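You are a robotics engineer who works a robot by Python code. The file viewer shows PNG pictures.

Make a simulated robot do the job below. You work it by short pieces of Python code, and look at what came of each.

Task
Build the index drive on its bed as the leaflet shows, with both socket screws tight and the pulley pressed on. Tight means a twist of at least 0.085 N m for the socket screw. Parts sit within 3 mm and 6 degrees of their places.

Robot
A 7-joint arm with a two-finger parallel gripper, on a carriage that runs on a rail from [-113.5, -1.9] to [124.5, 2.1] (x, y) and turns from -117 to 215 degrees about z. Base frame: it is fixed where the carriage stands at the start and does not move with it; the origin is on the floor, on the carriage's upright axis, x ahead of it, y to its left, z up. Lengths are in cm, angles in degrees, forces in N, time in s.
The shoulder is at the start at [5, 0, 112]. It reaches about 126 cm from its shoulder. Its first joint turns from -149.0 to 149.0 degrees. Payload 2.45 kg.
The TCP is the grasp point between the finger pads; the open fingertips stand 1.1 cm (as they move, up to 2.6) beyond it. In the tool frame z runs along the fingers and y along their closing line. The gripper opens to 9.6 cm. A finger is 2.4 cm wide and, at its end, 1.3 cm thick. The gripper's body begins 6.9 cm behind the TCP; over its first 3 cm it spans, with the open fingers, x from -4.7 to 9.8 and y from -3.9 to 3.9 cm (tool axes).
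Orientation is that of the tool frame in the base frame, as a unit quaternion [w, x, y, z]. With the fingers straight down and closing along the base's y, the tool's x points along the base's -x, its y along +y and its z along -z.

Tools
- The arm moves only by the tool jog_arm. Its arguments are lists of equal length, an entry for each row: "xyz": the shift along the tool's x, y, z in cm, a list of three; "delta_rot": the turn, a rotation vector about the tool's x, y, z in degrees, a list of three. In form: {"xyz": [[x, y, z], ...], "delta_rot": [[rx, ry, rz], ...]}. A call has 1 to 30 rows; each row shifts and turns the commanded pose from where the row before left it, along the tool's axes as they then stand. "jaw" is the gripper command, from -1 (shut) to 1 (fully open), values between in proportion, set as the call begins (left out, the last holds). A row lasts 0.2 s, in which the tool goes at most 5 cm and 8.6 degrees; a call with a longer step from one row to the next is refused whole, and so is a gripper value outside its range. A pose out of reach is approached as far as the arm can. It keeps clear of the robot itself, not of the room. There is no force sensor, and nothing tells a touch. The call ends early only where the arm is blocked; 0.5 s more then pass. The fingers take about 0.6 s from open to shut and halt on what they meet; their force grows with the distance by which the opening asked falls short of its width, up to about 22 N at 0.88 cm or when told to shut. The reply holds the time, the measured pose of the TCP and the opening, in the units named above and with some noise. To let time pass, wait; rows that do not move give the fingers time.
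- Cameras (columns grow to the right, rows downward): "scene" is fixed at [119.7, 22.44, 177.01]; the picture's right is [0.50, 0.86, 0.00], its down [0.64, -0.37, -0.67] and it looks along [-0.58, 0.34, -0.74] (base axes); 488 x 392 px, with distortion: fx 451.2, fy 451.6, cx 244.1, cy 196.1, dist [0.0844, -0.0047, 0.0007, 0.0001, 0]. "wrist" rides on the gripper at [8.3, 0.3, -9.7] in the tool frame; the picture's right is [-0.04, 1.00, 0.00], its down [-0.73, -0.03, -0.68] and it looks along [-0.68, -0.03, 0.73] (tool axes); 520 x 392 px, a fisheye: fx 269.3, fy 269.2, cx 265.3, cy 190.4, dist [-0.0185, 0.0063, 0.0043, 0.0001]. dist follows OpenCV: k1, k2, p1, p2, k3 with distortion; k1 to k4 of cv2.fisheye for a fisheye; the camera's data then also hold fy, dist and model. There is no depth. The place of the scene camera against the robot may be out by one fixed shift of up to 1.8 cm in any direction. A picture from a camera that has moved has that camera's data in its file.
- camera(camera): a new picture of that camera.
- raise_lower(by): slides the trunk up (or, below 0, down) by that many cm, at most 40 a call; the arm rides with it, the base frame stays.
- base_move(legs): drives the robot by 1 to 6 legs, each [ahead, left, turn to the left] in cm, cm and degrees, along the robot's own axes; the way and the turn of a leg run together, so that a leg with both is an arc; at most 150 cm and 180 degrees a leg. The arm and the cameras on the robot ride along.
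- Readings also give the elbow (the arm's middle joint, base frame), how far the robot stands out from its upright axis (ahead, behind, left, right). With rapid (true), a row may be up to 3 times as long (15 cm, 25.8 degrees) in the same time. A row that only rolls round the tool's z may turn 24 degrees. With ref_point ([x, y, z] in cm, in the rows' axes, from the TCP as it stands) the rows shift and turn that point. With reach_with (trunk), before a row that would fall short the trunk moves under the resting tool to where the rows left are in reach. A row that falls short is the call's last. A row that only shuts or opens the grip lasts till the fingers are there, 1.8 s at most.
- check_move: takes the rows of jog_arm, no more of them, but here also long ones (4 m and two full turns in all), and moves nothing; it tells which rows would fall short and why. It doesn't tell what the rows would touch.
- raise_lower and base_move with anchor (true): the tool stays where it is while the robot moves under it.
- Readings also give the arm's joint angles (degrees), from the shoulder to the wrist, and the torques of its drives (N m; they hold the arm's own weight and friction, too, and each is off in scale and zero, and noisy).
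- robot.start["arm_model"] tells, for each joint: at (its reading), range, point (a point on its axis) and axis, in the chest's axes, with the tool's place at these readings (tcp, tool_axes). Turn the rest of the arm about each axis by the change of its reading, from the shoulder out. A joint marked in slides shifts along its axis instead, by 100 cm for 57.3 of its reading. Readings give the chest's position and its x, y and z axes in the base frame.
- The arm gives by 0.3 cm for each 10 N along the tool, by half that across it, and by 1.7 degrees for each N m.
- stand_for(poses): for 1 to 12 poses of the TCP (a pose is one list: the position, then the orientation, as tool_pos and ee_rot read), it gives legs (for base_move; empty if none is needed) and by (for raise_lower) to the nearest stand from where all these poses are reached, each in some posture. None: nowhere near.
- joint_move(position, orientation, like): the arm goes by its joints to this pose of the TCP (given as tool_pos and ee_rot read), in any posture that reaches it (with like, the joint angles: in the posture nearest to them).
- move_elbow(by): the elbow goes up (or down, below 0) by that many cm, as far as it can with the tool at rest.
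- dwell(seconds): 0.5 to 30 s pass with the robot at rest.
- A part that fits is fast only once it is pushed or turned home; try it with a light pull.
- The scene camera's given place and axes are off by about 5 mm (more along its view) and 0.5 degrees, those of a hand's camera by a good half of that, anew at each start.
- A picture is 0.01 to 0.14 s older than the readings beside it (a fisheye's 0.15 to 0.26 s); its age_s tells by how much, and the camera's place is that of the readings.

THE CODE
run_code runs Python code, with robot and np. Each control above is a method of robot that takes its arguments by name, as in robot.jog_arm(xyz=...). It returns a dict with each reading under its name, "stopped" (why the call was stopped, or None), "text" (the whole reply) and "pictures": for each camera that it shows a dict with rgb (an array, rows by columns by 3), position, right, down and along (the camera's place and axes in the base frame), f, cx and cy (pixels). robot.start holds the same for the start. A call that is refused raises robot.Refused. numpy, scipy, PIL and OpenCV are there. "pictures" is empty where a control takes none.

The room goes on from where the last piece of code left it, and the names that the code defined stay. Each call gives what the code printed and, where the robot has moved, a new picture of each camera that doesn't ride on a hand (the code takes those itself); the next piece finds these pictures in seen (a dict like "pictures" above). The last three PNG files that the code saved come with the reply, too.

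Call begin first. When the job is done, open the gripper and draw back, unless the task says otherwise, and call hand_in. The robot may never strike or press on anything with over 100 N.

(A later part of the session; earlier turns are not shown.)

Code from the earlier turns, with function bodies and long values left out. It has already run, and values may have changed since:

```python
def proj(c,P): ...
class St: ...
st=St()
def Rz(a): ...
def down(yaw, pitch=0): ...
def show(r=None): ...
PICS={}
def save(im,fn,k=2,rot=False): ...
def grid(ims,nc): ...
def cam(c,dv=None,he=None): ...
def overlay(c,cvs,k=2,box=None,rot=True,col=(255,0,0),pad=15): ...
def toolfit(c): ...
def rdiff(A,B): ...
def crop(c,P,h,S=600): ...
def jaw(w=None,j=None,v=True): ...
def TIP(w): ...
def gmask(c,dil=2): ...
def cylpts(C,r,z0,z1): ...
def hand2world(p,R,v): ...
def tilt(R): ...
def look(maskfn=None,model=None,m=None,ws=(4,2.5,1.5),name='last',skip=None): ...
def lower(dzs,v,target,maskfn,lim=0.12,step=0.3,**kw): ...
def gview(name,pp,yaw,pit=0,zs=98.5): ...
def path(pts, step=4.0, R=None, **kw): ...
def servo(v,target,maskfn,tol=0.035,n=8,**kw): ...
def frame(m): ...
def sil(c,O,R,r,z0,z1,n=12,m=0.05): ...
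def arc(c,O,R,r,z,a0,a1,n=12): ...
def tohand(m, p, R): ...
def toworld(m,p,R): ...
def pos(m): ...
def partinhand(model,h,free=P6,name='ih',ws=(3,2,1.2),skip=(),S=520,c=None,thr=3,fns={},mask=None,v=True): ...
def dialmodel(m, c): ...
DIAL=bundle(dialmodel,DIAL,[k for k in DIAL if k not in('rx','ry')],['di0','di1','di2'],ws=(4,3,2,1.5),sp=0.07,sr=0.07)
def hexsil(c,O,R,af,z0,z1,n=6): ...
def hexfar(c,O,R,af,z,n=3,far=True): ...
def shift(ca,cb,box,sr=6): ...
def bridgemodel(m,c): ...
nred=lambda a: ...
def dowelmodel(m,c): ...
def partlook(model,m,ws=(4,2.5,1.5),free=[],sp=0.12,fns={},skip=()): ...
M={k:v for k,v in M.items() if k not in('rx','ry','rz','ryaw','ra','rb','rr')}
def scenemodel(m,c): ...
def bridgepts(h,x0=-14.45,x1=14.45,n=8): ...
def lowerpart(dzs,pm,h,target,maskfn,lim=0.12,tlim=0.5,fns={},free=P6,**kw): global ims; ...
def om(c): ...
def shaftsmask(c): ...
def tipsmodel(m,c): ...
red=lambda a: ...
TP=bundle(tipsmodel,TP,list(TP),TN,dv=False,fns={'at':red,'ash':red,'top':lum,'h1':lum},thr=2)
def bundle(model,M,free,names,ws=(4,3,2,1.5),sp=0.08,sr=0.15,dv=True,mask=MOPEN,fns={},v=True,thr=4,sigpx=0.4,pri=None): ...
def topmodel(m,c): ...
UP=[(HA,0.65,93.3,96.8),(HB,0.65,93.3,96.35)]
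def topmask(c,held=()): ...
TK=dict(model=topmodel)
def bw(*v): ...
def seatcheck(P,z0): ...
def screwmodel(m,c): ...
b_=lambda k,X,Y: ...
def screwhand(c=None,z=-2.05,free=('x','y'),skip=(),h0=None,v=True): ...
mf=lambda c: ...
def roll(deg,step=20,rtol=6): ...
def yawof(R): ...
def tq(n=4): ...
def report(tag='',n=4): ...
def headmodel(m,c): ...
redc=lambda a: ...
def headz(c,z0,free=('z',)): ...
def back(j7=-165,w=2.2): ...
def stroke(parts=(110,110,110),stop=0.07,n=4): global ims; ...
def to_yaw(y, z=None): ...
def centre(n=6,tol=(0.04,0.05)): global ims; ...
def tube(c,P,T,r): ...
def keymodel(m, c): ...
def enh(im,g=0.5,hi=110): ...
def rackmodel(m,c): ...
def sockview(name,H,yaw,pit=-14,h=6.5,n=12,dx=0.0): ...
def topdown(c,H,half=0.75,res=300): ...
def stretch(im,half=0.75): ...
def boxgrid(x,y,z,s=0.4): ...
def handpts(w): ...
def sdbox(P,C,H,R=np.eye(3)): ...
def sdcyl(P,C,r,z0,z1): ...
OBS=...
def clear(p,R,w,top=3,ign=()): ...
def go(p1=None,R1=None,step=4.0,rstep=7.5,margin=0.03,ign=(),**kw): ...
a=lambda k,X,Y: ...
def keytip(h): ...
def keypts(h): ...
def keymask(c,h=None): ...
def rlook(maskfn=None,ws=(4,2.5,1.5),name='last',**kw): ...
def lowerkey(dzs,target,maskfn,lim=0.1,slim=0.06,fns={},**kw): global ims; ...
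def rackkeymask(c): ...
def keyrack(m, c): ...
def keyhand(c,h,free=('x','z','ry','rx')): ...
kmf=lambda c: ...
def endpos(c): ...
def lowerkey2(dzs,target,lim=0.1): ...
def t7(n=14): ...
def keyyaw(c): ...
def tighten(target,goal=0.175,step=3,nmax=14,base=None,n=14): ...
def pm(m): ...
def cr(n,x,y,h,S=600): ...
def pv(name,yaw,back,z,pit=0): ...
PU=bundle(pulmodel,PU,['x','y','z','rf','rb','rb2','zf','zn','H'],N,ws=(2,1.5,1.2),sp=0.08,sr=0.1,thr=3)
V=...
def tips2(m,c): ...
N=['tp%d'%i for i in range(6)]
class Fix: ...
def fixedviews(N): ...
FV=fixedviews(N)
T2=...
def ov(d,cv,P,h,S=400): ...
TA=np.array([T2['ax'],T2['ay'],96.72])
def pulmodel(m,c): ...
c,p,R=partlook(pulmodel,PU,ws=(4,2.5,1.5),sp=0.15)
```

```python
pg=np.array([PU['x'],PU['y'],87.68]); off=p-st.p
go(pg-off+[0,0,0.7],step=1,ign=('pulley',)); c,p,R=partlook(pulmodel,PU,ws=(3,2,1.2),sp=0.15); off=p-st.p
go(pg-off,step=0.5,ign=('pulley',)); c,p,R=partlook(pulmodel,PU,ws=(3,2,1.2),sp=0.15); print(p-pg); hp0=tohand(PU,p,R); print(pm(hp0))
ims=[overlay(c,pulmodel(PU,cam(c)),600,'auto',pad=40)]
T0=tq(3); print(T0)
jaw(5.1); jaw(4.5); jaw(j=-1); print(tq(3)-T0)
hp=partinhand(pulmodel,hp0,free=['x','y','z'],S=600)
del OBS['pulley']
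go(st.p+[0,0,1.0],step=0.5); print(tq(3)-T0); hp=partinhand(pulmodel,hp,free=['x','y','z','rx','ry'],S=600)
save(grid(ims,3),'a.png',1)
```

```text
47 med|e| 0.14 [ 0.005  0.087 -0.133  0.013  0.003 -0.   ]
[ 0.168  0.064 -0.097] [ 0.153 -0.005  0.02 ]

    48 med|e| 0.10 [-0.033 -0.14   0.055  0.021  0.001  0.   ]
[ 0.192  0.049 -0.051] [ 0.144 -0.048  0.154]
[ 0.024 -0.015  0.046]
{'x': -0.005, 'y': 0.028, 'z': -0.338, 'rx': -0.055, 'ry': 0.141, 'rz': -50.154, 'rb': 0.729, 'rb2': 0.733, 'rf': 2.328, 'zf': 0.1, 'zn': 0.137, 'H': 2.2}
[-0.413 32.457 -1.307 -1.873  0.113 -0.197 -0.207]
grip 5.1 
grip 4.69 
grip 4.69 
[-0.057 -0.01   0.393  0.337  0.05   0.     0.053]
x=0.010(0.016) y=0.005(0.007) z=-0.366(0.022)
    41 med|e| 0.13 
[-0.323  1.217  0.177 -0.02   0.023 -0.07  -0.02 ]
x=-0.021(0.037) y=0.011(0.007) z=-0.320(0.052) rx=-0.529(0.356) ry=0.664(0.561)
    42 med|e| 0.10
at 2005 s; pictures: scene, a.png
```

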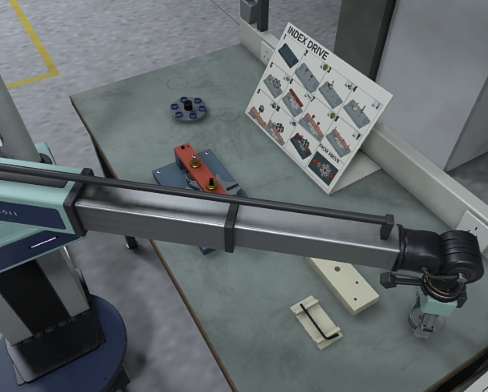

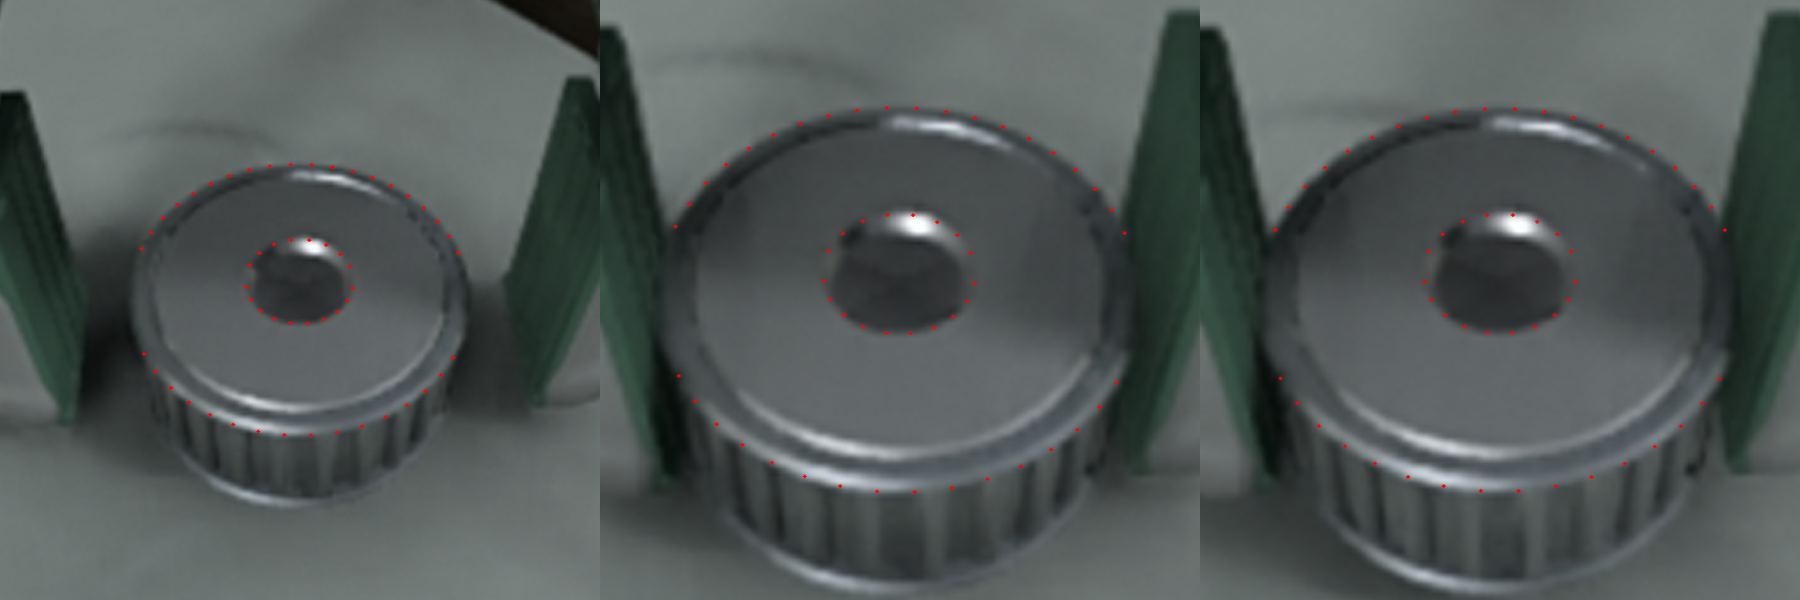

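```python
go(st.p+[0,0,6],step=2,v=False); go([92,68,104],step=3,v=False); go([60,55,104],down(90),step=3,v=False); go([TA[0]-0.15,TA[1]+0.1,104],step=3,v=False)
HP=2.4
def pulpts(h): return [cylpts(pos(h),2.4,h['z']-HP,h['z'])]
pm_=lambda c:topmask(c,held=pulpts(hp))
go([TA[0]-0.15,TA[1]+0.1,101.3],step=1.5)
c,p,R=look(pm_,**TK); print(p-st.p,rdiff(R,st.R))
ims=[]; hp=partinhand(pulmodel,hp,free=['x','y','z','rx','ry'],S=600,c=c)
vb=pos(hp)-frame(hp)[:,2]*HP; print(hand2world(p,R,vb)-TA)
cv=topmodel(M,cam(c)); cv.update({'t'+k:v for k,v in tips2(T2,cam(c)).items()})
save(overlay(c,cv,2),'a.png',1); save(ims[0],'b.png',1)
```

```text
[ 0.118 -0.16  -0.352] [ 0.    -0.061  0.051]
x=-0.040(0.037) y=0.012(0.007) z=-0.291(0.052) rx=-0.201(0.357) ry=1.164(0.552)
    42 med|e| 0.15 
[-0.033 -0.149  1.537]
at 2014 s; pictures: scene, a.png, b.png
```

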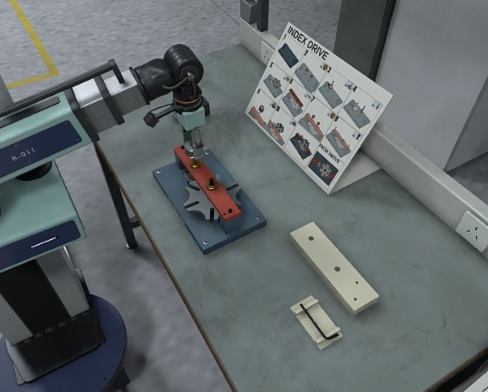

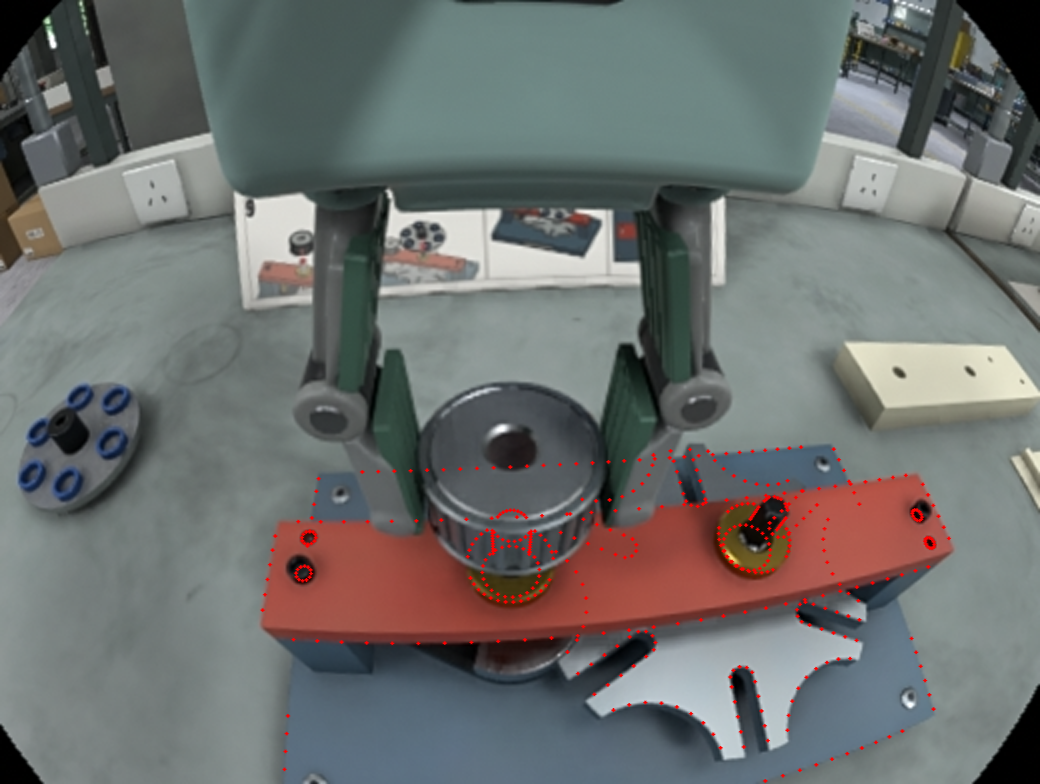

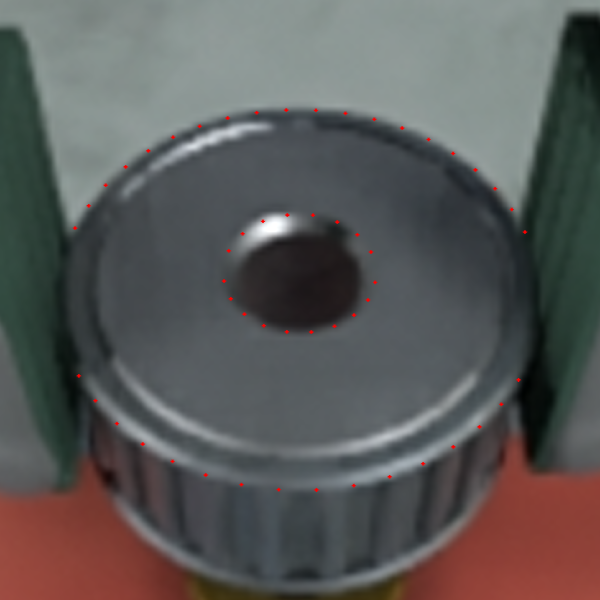

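```python
h=dict(hp); h.update(rf=2.343,rb=0.733,rb2=0.737,rx=0,ry=0.14)
hp=partinhand(pulmodel,h,free=['x','y','z'],S=600,c=c)
vb=np.array([0.03,0.005,-2.80])
c,p,R=servo(vb,TA+[0,0,0.35],pm_,tol=0.04,**TK)
print(tq(3))
c,p,R=lower([0.2,0.2,0.15,0.15,0.15,0.15],vb,TA,pm_,lim=0.1,**TK)
ims=[]; h=partinhand(pulmodel,hp,free=['x','y','z','rx','ry'],S=600,c=c)
save(overlay(c,{},2),'a.png',1); save(ims[0],'b.png',1)
```

```text
x=0.072(0.016) y=0.005(0.007) z=-0.444(0.022)
    43 med|e| 0.15 
  servo err [-0.032 -0.028  1.079] tilt [-0.   -0.07]
  servo err [-0.028 -0.014  0.037] tilt [ 0.02 -0.05]
[-0.693 18.717  6.97   3.86   0.16  -0.173 -0.21 ]
  down 0.20 pt [-0.024 -0.003  0.145] lag -0.044 tilt [-0.02 -0.06] tq 18.91 grip 4.69
  down 0.20 pt [ 0.072 -0.051  0.017] lag 0.027 tilt [ 0.   -0.03] tq 18.0 grip 4.69
  down 0.15 pt [ 0.038 -0.043 -0.13 ] lag 0.030 tilt [0.05 0.03] tq 17.26 grip 4.69
  down 0.15 pt [ 0.025 -0.036 -0.361] lag -0.050 tilt [-0.03 -0.04] tq 18.38 grip 4.69
  down 0.15 pt [ 0.017 -0.032 -0.48 ] lag -0.020 tilt [-0.03 -0.03] tq 18.04 grip 4.69
  down 0.15 pt [ 0.038 -0.002 -0.595] lag 0.015 tilt [-0.01 -0.01] tq 18.45 grip 4.69
x=0.010(0.039) y=0.010(0.007) z=-0.355(0.055) rx=-0.059(0.364) ry=1.117(0.562)
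    43 med|e| 0.14
at 2025 s; pictures: scene, a.png, b.png
```

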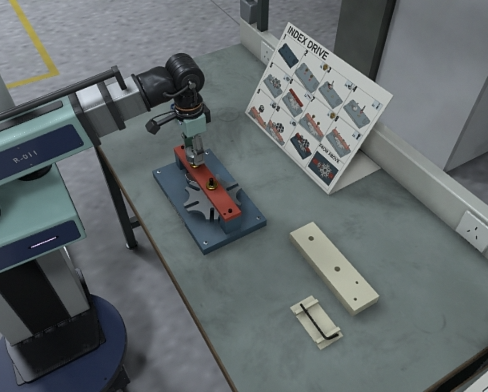

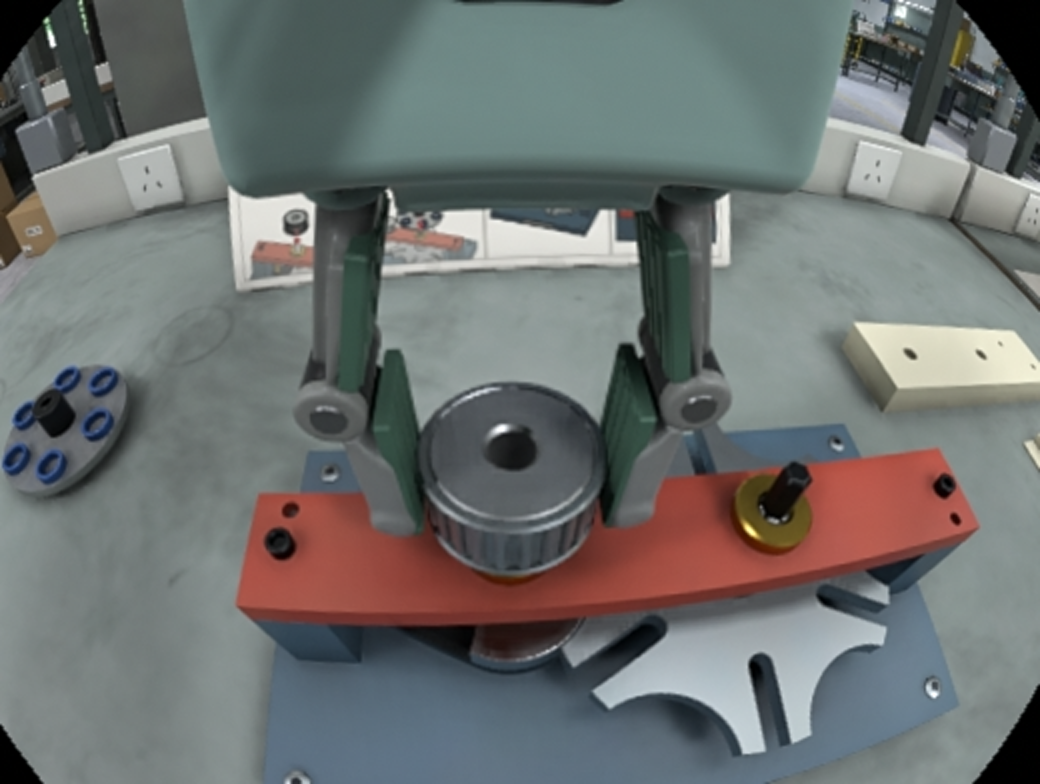

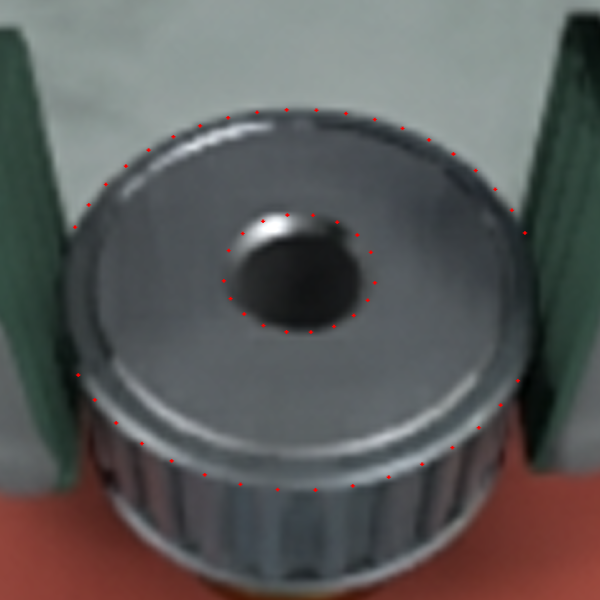

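```python
def plook(v=True):
    c,p,R=look(pm_,**TK); global ims
    ims=[]; h=partinhand(pulmodel,hp,free=['x','y','z'],S=600,c=c,v=False)
    top=hand2world(p,R,pos(h)); T=tq(2)
    if v: print('cmd z %.2f'%st.p[2],'tool-cmd',p-st.p,'inhand',pos(h).round(3),'top-TA',top-TA,'tilt',tilt(R).round(2),'T2 %.2f'%T[1],'grip',st.last['grip_width'])
    return c,p,R,h,T
c,p,R,h,T=plook(); off0=p[2]-st.p[2]
for i in range(9):
    go(st.p-[0,0,0.2],step=0.2,v=False); c,p,R,h,T=plook()
    if p[2]-st.p[2]-off0>0.15 or h['z']-hp['z']>0.12: break
save(overlay(c,{},2),'a.png',1); save(ims[0],'b.png',1)
```

```text
cmd z 99.22 tool-cmd [ 0.15  -0.165 -0.302] inhand [ 0.074  0.007 -0.447] top-TA [0.025 0.038 1.752] tilt [ 0.02 -0.02] T2 18.34 grip 4.69
cmd z 99.02 tool-cmd [ 0.135 -0.167 -0.326] inhand [ 0.074  0.006 -0.447] top-TA [0.011 0.036 1.528] tilt [ 0.02 -0.07] T2 18.56 grip 4.69
cmd z 98.82 tool-cmd [ 0.129 -0.166 -0.352] inhand [ 0.075  0.009 -0.449] top-TA [0.002 0.037 1.3  ] tilt [ 0.01 -0.08] T2 18.51 grip 4.69
cmd z 98.62 tool-cmd [ 0.134 -0.17  -0.271] inhand [ 0.074  0.008 -0.446] top-TA [0.008 0.032 1.184] tilt [-0.01 -0.03] T2 18.20 grip 4.69
cmd z 98.42 tool-cmd [ 0.131 -0.154 -0.341] inhand [ 0.074  0.006 -0.447] top-TA [0.007 0.048 0.913] tilt [-0.12 -0.04] T2 18.65 grip 4.69
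cmd z 98.22 tool-cmd [ 0.14  -0.157 -0.32 ] inhand [ 0.074  0.007 -0.447] top-TA [0.014 0.045 0.734] tilt [-0.04 -0.05] T2 18.86 grip 4.69
cmd z 98.02 tool-cmd [ 0.13  -0.156 -0.346] inhand [ 0.072  0.007 -0.443] top-TA [0.005 0.044 0.512] tilt [-0.04 -0.09] T2 18.91 grip 4.69
cmd z 97.82 tool-cmd [ 0.139 -0.16  -0.269] inhand [ 0.071  0.005 -0.444] top-TA [0.016 0.039 0.389] tilt [-0.03 -0.03] T2 18.27 grip 4.69
cmd z 97.62 tool-cmd [ 0.144 -0.173 -0.323] inhand [ 0.07   0.003 -0.442] top-TA [0.023 0.026 0.137] tilt [ 0.03 -0.03] T2 18.71 grip 4.69
cmd z 97.42 tool-cmd [ 0.145 -0.157 -0.251] inhand [ 0.07   0.005 -0.445] top-TA [0.022 0.041 0.005] tilt [-0.   -0.06] T2 17.77 grip 4.69
at 2040 s; pictures: scene, a.png, b.png
```

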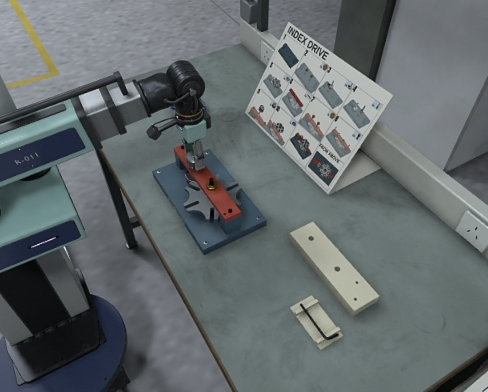

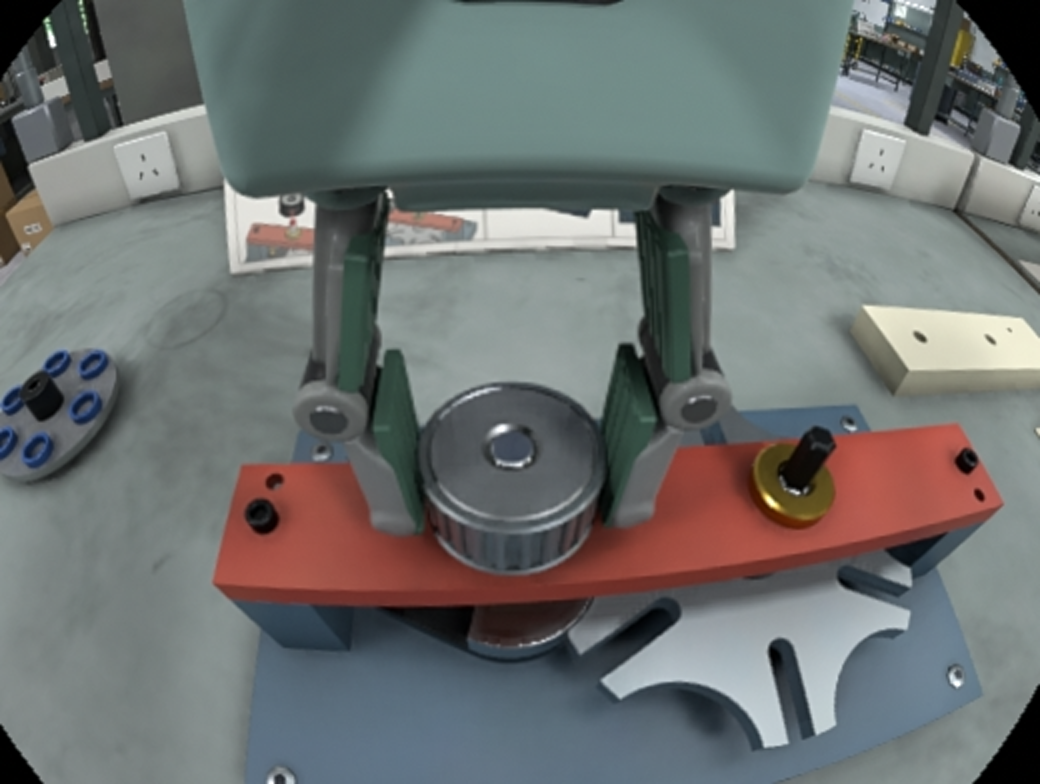

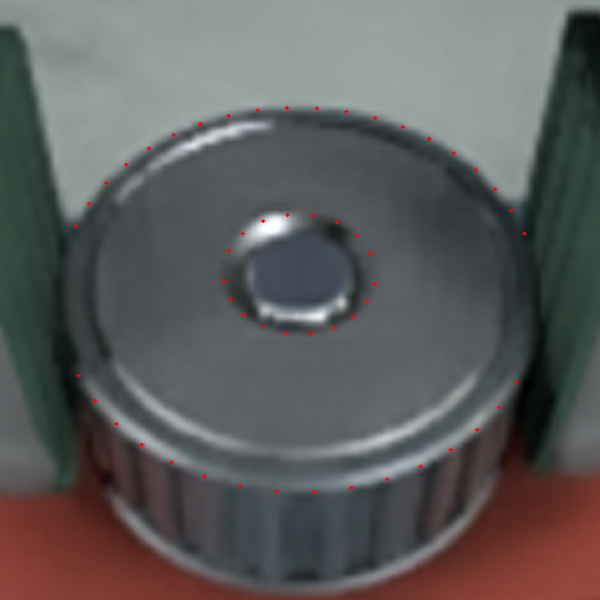

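```python
II=[]
for i in range(8):
    go(st.p-[0,0,0.15],step=0.15,v=False,ign=('shA','buA')); c,p,R,h,T=plook(); II.append(ims[0][150:450,150:450])
    if p[2]-st.p[2]-off0>0.75 or h['z']-hp['z']>0.25: break
save(overlay(c,{},2),'a.png',1); save(grid(II+[II[0]*0]*(-len(II)%4),4),'b.png',1)
```

```text
cmd z 97.27 tool-cmd [ 0.125 -0.173 -0.051] inhand [ 0.061  0.004 -0.432] top-TA [0.003 0.017 0.069] tilt [0.04 0.02] T2 15.16 grip 4.69
cmd z 97.12 tool-cmd [ 0.138 -0.165  0.089] inhand [ 0.059  0.004 -0.431] top-TA [0.016 0.022 0.059] tilt [0.01 0.05] T2 12.65 grip 4.69
cmd z 96.97 tool-cmd [ 0.136 -0.171  0.221] inhand [ 0.064  0.001 -0.429] top-TA [0.017 0.022 0.043] tilt [ 0.1  -0.06] T2 11.46 grip 4.69
cmd z 96.82 tool-cmd [ 0.142 -0.172  0.148] inhand [ 0.049  0.001 -0.178] top-TA [0.022 0.006 0.071] tilt [ 0.15 -0.02] T2 12.54 grip 4.69
at 2047 s; pictures: scene, a.png, b.png
```

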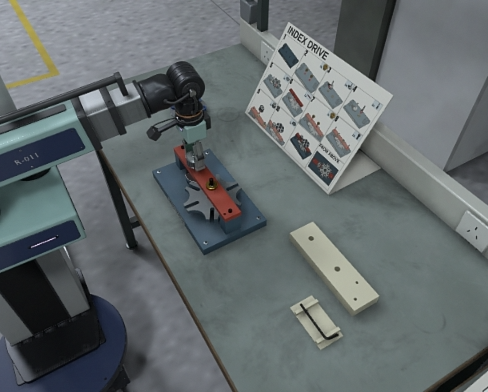

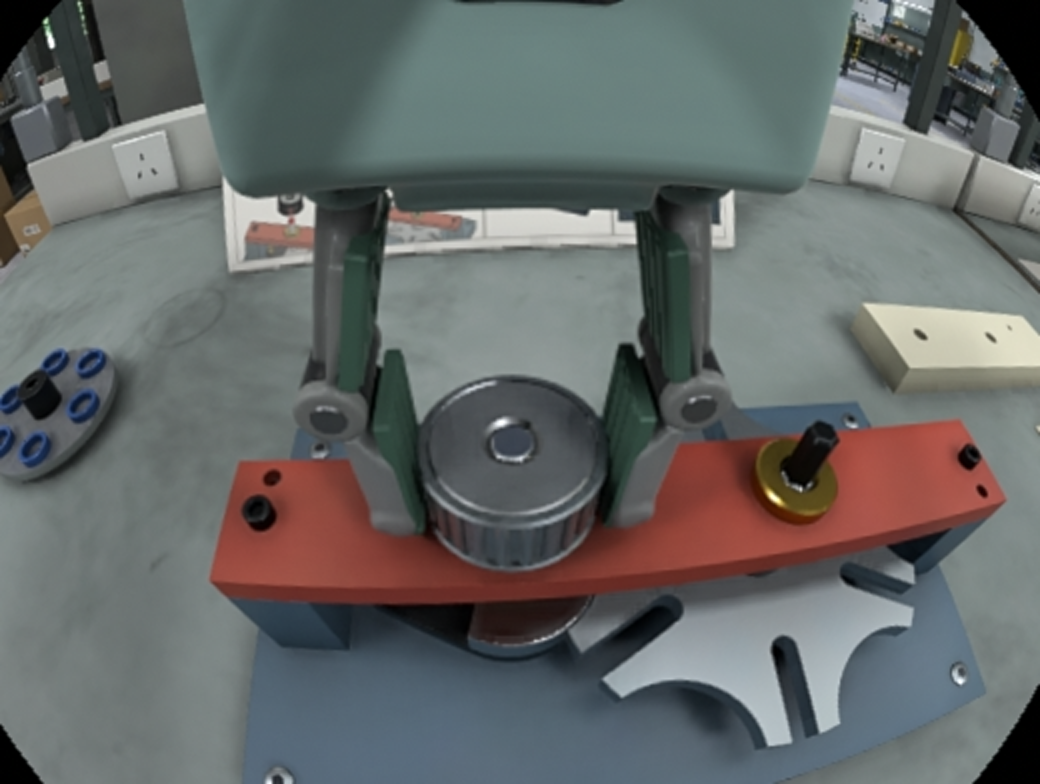

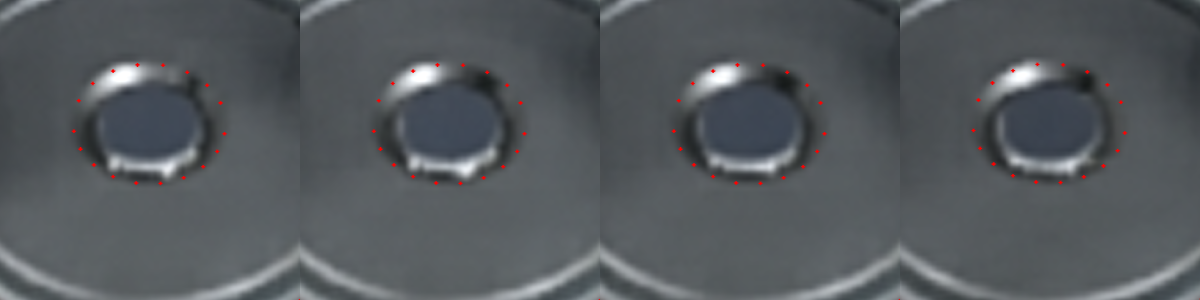

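```python
hp=h.copy(); II=[]; CC=[]
for dz in (0.25,0.2,0.15,0.15):
    go(st.p+[0,0,dz],step=0.15,v=False,ign=('shA','buA')); c,p,R,h,T=plook(); II.append(ims[0][150:450,150:450]); CC.append(c)
save(overlay(c,{},2),'a.png',1); save(grid(II+[crop(c,[39.05,51.5,89.6],40,300) for c in CC],4),'b.png',1)
```

```text
cmd z 97.07 tool-cmd [ 0.142 -0.169 -0.083] inhand [ 0.049  0.    -0.18 ] top-TA [0.024 0.008 0.088] tilt [ 0.14 -0.01] T2 15.32 grip 4.69
cmd z 97.27 tool-cmd [ 0.136 -0.17  -0.269] inhand [ 0.043 -0.001 -0.176] top-TA [0.018 0.002 0.106] tilt [ 0.08 -0.01] T2 18.25 grip 4.69
cmd z 97.42 tool-cmd [ 0.133 -0.156 -0.436] inhand [ 0.041  0.002 -0.174] top-TA [0.013 0.013 0.092] tilt [-0.01 -0.06] T2 19.69 grip 4.69
cmd z 97.57 tool-cmd [ 0.137 -0.158 -0.447] inhand [ 0.042  0.002 -0.176] top-TA [0.017 0.011 0.228] tilt [-0.05 -0.05] T2 21.38 grip 4.69
at 2053 s; pictures: scene, a.png, b.png
```

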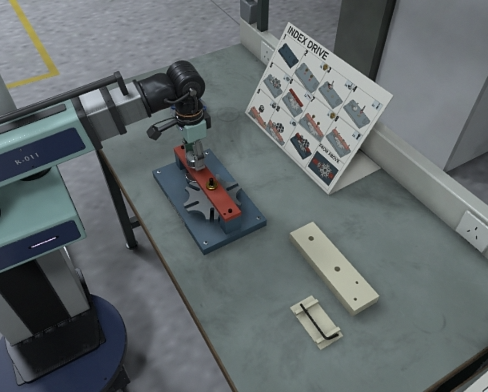

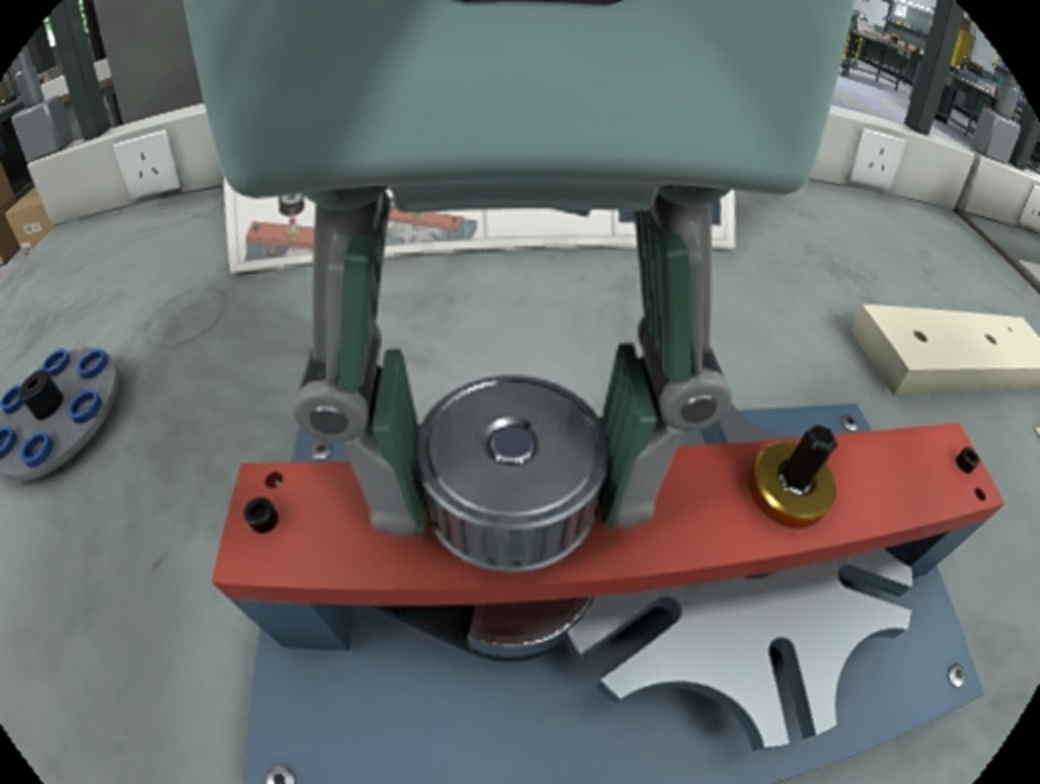

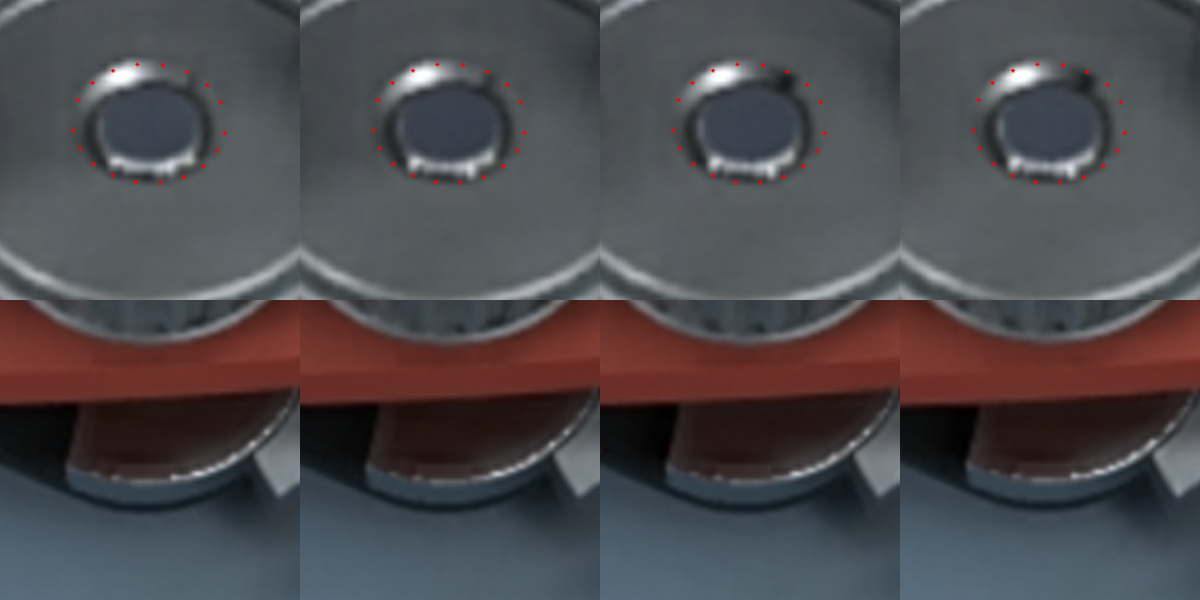

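```python
go(st.p+[0,0,0.17],step=0.15,v=False,ign=('shA','buA')); c,p,R,h,T=plook(); I1=ims[0][150:450,150:450]; c1=c
go(st.p-[0,0,0.5],step=0.15,v=False,ign=('shA','buA')); c,p,R,h,T=plook(); I2=ims[0][150:450,150:450]; c2=c
def box(c,P,h): u=proj(cam(c),np.array(P,float)); return (u[0]-h,u[1]-h,u[0]+h,u[1]+h)
for nm,P,hh in (('disc',[38.2,51.0,89.8],10),('star',[47.9,47,90],14),('bushB',[48.1,53.8,94.3],16)):
    print(nm,shift(c2,c1,box(c2,P,hh)))
print('bore',shift(c2,c1,box(c2,TA,7)))
save(grid([I1,I2]+[crop(c,[39.05,51.5,89.6],40,300) for c in (c1,c2)],4),'b.png',1.4)
```

```text
cmd z 97.74 tool-cmd [ 0.14  -0.155 -0.498] inhand [ 0.043 -0.    -0.176] top-TA [0.021 0.016 0.347] tilt [-0.11 -0.02] T2 21.34 grip 4.69
cmd z 97.24 tool-cmd [ 0.153 -0.163 -0.253] inhand [ 0.042 -0.    -0.176] top-TA [0.035 0.007 0.092] tilt [ 0.03 -0.07] T2 18.46 grip 4.69
disc (array([0., 0.]), 0.997)
star (array([ 1.625, -0.5  ]), 0.998)
bushB (array([ 1.25 , -2.125]), 0.992)
bore (array([0., 0.]), 0.997)
at 2057 s; pictures: scene, b.png
```

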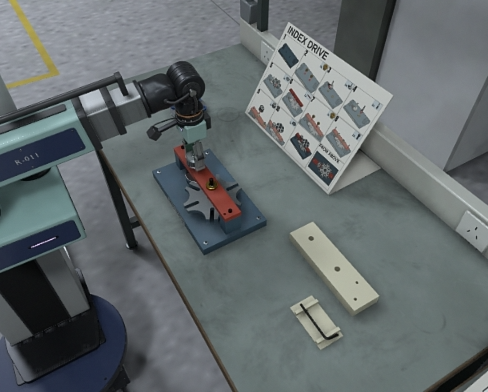

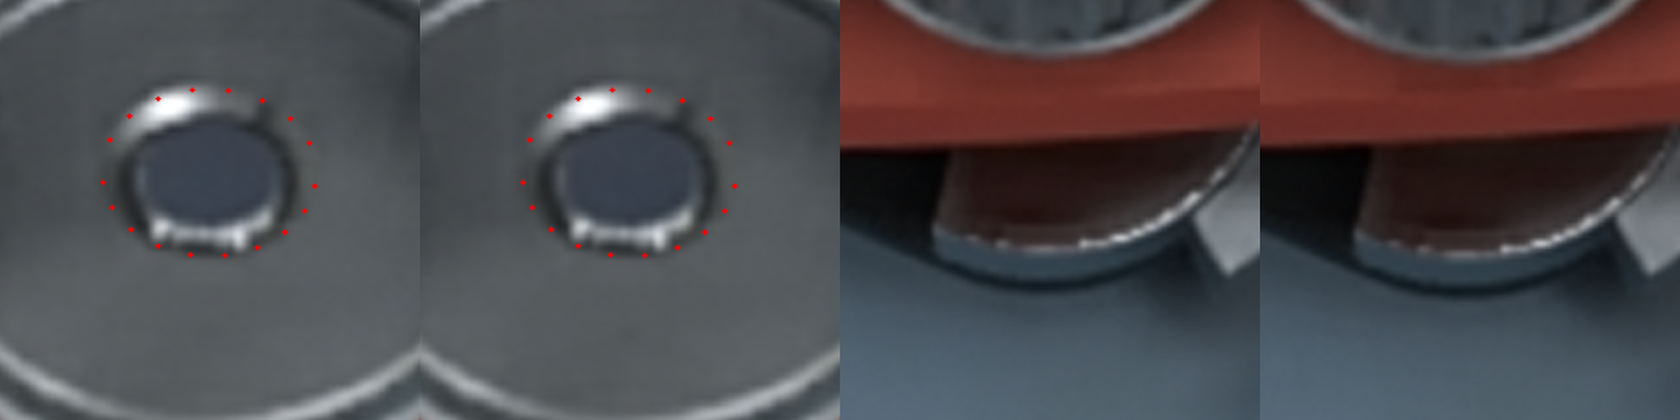

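```python
go(st.p-[0,0,0.08],step=0.15,v=False,ign=('shA','buA'))
jaw(5.1); jaw(6.4)
PW=toworld(hp,*toolfit(c)); PW.update(rx=0,ry=0)
go(st.p+[0,0,3.6],step=1,v=False,ign=('shA','buA'))
UP.append((np.r_[TA[:2],0],2.4,94.3,96.85))
def pulfit(name=None,m=None):
    c,p,R=look(topmask,**TK,name=name or 'last'); d=fixedviews([c]); m=bundle(pulmodel,m or PW,['x','y','z'],d,ws=(3,2,1.2),dv=False,thr=3); return m,c
PW,cA=pulfit('pl0')
jaw(1.5); 
c,p,R=look(topmask,**TK); off=p-st.p; print(off)
go(np.r_[TA[:2],96.79+2.56+0.3]-off,step=0.5,v=False); c,p,R=look(topmask,**TK); off0=p[2]-st.p[2]; print(p,tq(3))
for dz in (0.3,0.25,0.25,0.25,0.25):
    go(st.p-[0,0,dz],step=0.15,v=False,ign=('shA','buA')); c,p,R=look(topmask,**TK); T=tq(2)
    print('cmd %.2f'%st.p[2],'tool',p,'lag %.2f'%(p[2]-st.p[2]-off0),'T2 %.1f'%T[1],'grip',st.last['grip_width'],'tilt',tilt(R).round(2))
    if T[1]<1.5 or abs(st.last['grip_width']-1.5)>0.5: break
save(overlay(c,{},2),'a.png',1)
go(st.p+[0,0,2.2],step=0.4,v=False,ign=('shA','buA')); jaw(6.4); go(PICS['pl0']['cmd'][0],v=False)
PW2,cB=pulfit('pl1')
save(np.hstack([crop(k,TA-[0,0,1],60,600) for k in (cA,cB)]),'b.png',1)
```

```text
grip 5.13 
grip 6.39 
x=39.047(0.007) y=53.672(0.018) z=96.848(0.030)
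    43 med|e| 0.14 
grip 1.44 
[ 0.137 -0.187 -0.285]
[39.102 53.693 99.641] [-0.33  18.18   6.44   3.637  0.113 -0.173 -0.223]
cmd 99.63 tool [39.102 53.689 99.491] lag 0.15 T2 15.9 grip 1.42 tilt [0.01 0.03]
cmd 99.38 tool [39.096 53.68  99.494] lag 0.40 T2 12.7 grip 1.42 tilt [0.05 0.03]
cmd 99.13 tool [39.095 53.674 99.492] lag 0.65 T2 10.0 grip 1.42 tilt [0.07 0.02]
cmd 98.88 tool [39.093 53.669 99.491] lag 0.90 T2 7.7 grip 1.42 tilt [0.1  0.02]
time: 2073.5
tool_pos: [39.25, 53.66, 99.5]
ee_rot: [0.001, -0.707, 0.707, 0.001]
grip_width: 1.42
joint angles: [-85.9, 99.6, 2.3, 2.3, 0.0, -99.5, -4.1]
joint torques: [-0.67, 3.48, 0.69, -2.1, 0.15, -0.32, -0.25]
elbow: [38.5, 44.13, 119.58]
joints allow a turn about the tool's z of: [170.0, -160.0]
trunk travel left (down, up): [-62.5, 8.5]
robot x, y, heading: [30.29, 0.32, -0.0]
stands out: [115.3, 165.0, 57.9, 21.9]
chest position: [30.41, 0.38, 112.0]
chest axes: [[1.0, 0.0014, 0.0002], [-0.0014, 1.0, 0.0013], [-0.0002, -0.0013, 1.0]]
cmd [38.899 53.876 98.635] err [ 0.351 -0.216  0.865] [ 0.162 -0.     0.   ]
Traceback (most recent call last):
  File "code108", line 31, in go
    return _go2(p1,R1,step,rstep,**kw)
  File "code77", line 10, in go
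    return _go(p1,R1,step,rstep,**kw)
  File "code52", line 18, in go
    guard(r,tol,rtol)
    ~~~~~^^^^^^^^^^^^
  File "code52", line 10, in guard
    print(r['text']); print('cmd',st.p,'err',p-st.p,rdiff(R,st.R)); raise Off('pose differs')
                                                                    ^^^^^^^^^^^^^^^^^^^^^^^^^
Off: pose differs
at 2074 s; pictures: scene
```

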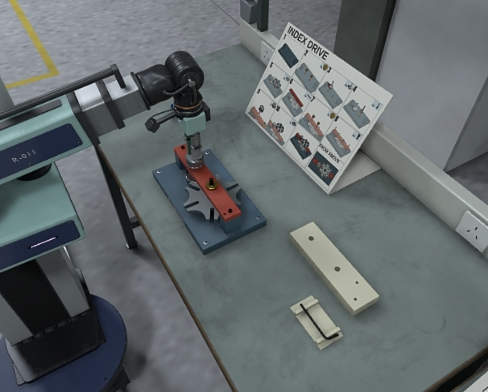

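```python
c,p,R=look(topmask,**TK); print(p,tq(2)); save(overlay(c,{},2),'a.png',1)
path([st.p+[0,0,2.4]],step=0.4); show(); jaw(6.4); go(PICS['pl0']['cmd'][0],v=False)
PW2,cB=pulfit('pl1')
save(np.hstack([crop(k,TA-[0,0,1],60,600) for k in (cA,cB)]),'b.png',1)
```

```text
[39.083 53.658 99.484] [-0.655  3.77   1.08  -1.75   0.245 -0.33  -0.255]
t 2076.2 pos [ 39.16  53.79 100.79] err [ 0.261 -0.086 -0.245] rerr [ 0.08 -0.08  0.  ] grip 1.42 J [-85.9, 101.1, 2.4, 2.4, -0.1, -101.0, -4.0]  
grip 6.37 
x=39.058(0.007) y=53.661(0.019) z=96.850(0.030)
    44 med|e| 0.13
at 2079 s; pictures: scene, a.png, b.png
```

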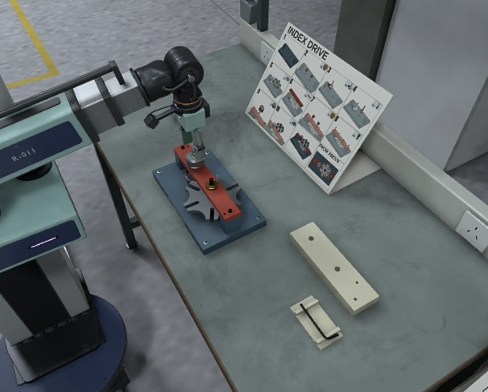

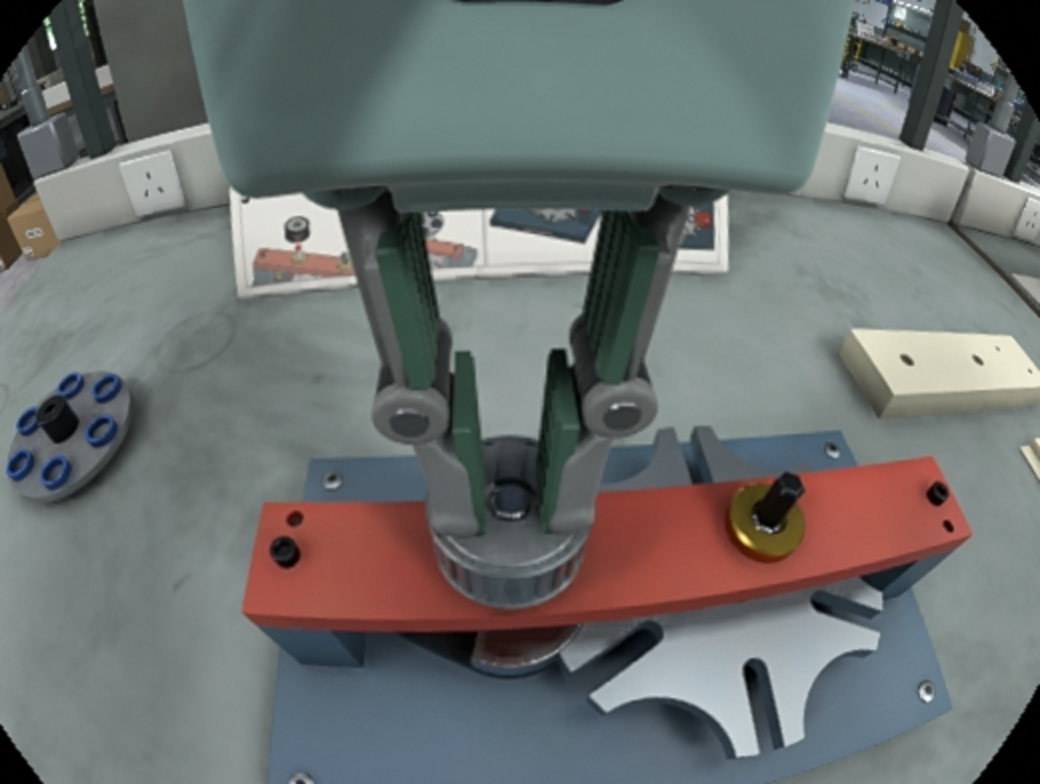

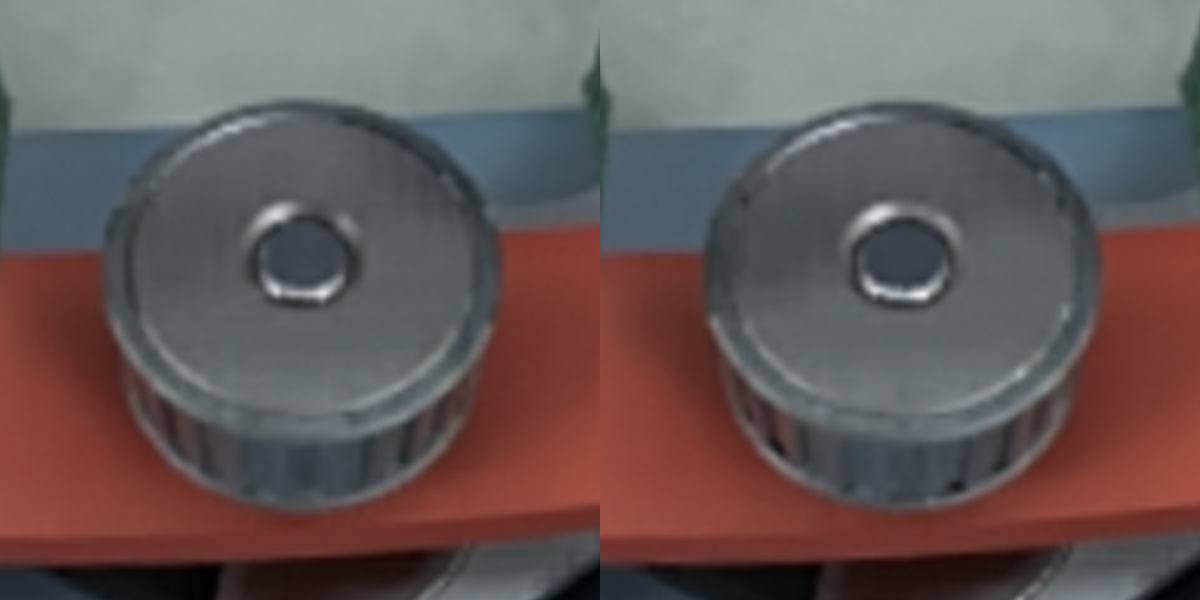

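```python
def cylsd(C,r,z0,z1):
    def f(P):
        a=np.hypot(P[:,0]-C[0],P[:,1]-C[1])-r; b=np.maximum(z0-P[:,2],P[:,2]-z1)
        return np.hypot(np.maximum(a,0),np.maximum(b,0))+np.minimum(np.maximum(a,b),0)
    return f
OBS['pulley']=cylsd(TA,2.38,94.3,96.9)
go(st.p+[0,0,4],v=False); jaw(9.6)
D0=pos(DIAL)
go([D0[0],D0[1],104],down(90),v=False)
for n,y in (('dl0',143),('dl1',23),('dl2',83)): gview(n,[D0[0]-0.2,D0[1],91.2],y,0,zs=None) if st.p[2]<95 else gview(n,[D0[0]-0.2,D0[1],91.2],y,0,zs=98)
N=['dl0','dl1','dl2']
DL=bundle(dialmodel,DIAL,['x','y','z','rz'],N,ws=(4,2.5,1.5),sp=0.08,sr=0.1,thr=3)
DL=bundle(dialmodel,DL,['x','y','z','rz','rx','ry','af','rh','R','hh','d','ro','ri','hc'],N,ws=(1.5,1.2),sp=0.08,sr=0.1,thr=3)
save(np.hstack([overlay(PICS[n],dialmodel(DL,cam(n)),600,'auto') for n in N]),'a.png',1)
save(np.hstack([crop(n,pos(DL),35,500) for n in N]),'b.png',1)
```

```text
grip 9.59 
x=7.596(0.046) y=65.681(0.046) z=88.461(0.047) rz=53.768(0.070)
   dl0 132 med|e| 0.15 [ 0.005 -0.037 -0.046  0.007  0.016  0.054]
   dl1 129 med|e| 0.15 [-0.029 -0.004  0.019 -0.004 -0.036 -0.044]
   dl2 127 med|e| 0.14 [ 0.024  0.041  0.027  0.007  0.075 -0.01 ]
x=7.594(0.047) y=65.677(0.063) z=88.454(0.106) rz=53.757(0.071) rx=-0.034(0.094) ry=-0.078(0.087) af=1.034(0.013) rh=1.407(0.013) R=6.018(0.047) hh=2.194(0.023) d=4.518(0.035) ro=1.252(0.012) ri=0.950(0.009) hc=1.545(0.021)
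   dl0 133 med|e| 0.13 [-0.001 -0.036 -0.048  0.006 -0.     0.055]
   dl1 132 med|e| 0.12 [-0.023 -0.005  0.016 -0.003 -0.048 -0.044]
   dl2 130 med|e| 0.12 [ 0.024  0.041  0.032 -0.003  0.048 -0.01 ]
at 2096 s; pictures: scene, a.png, b.png
```

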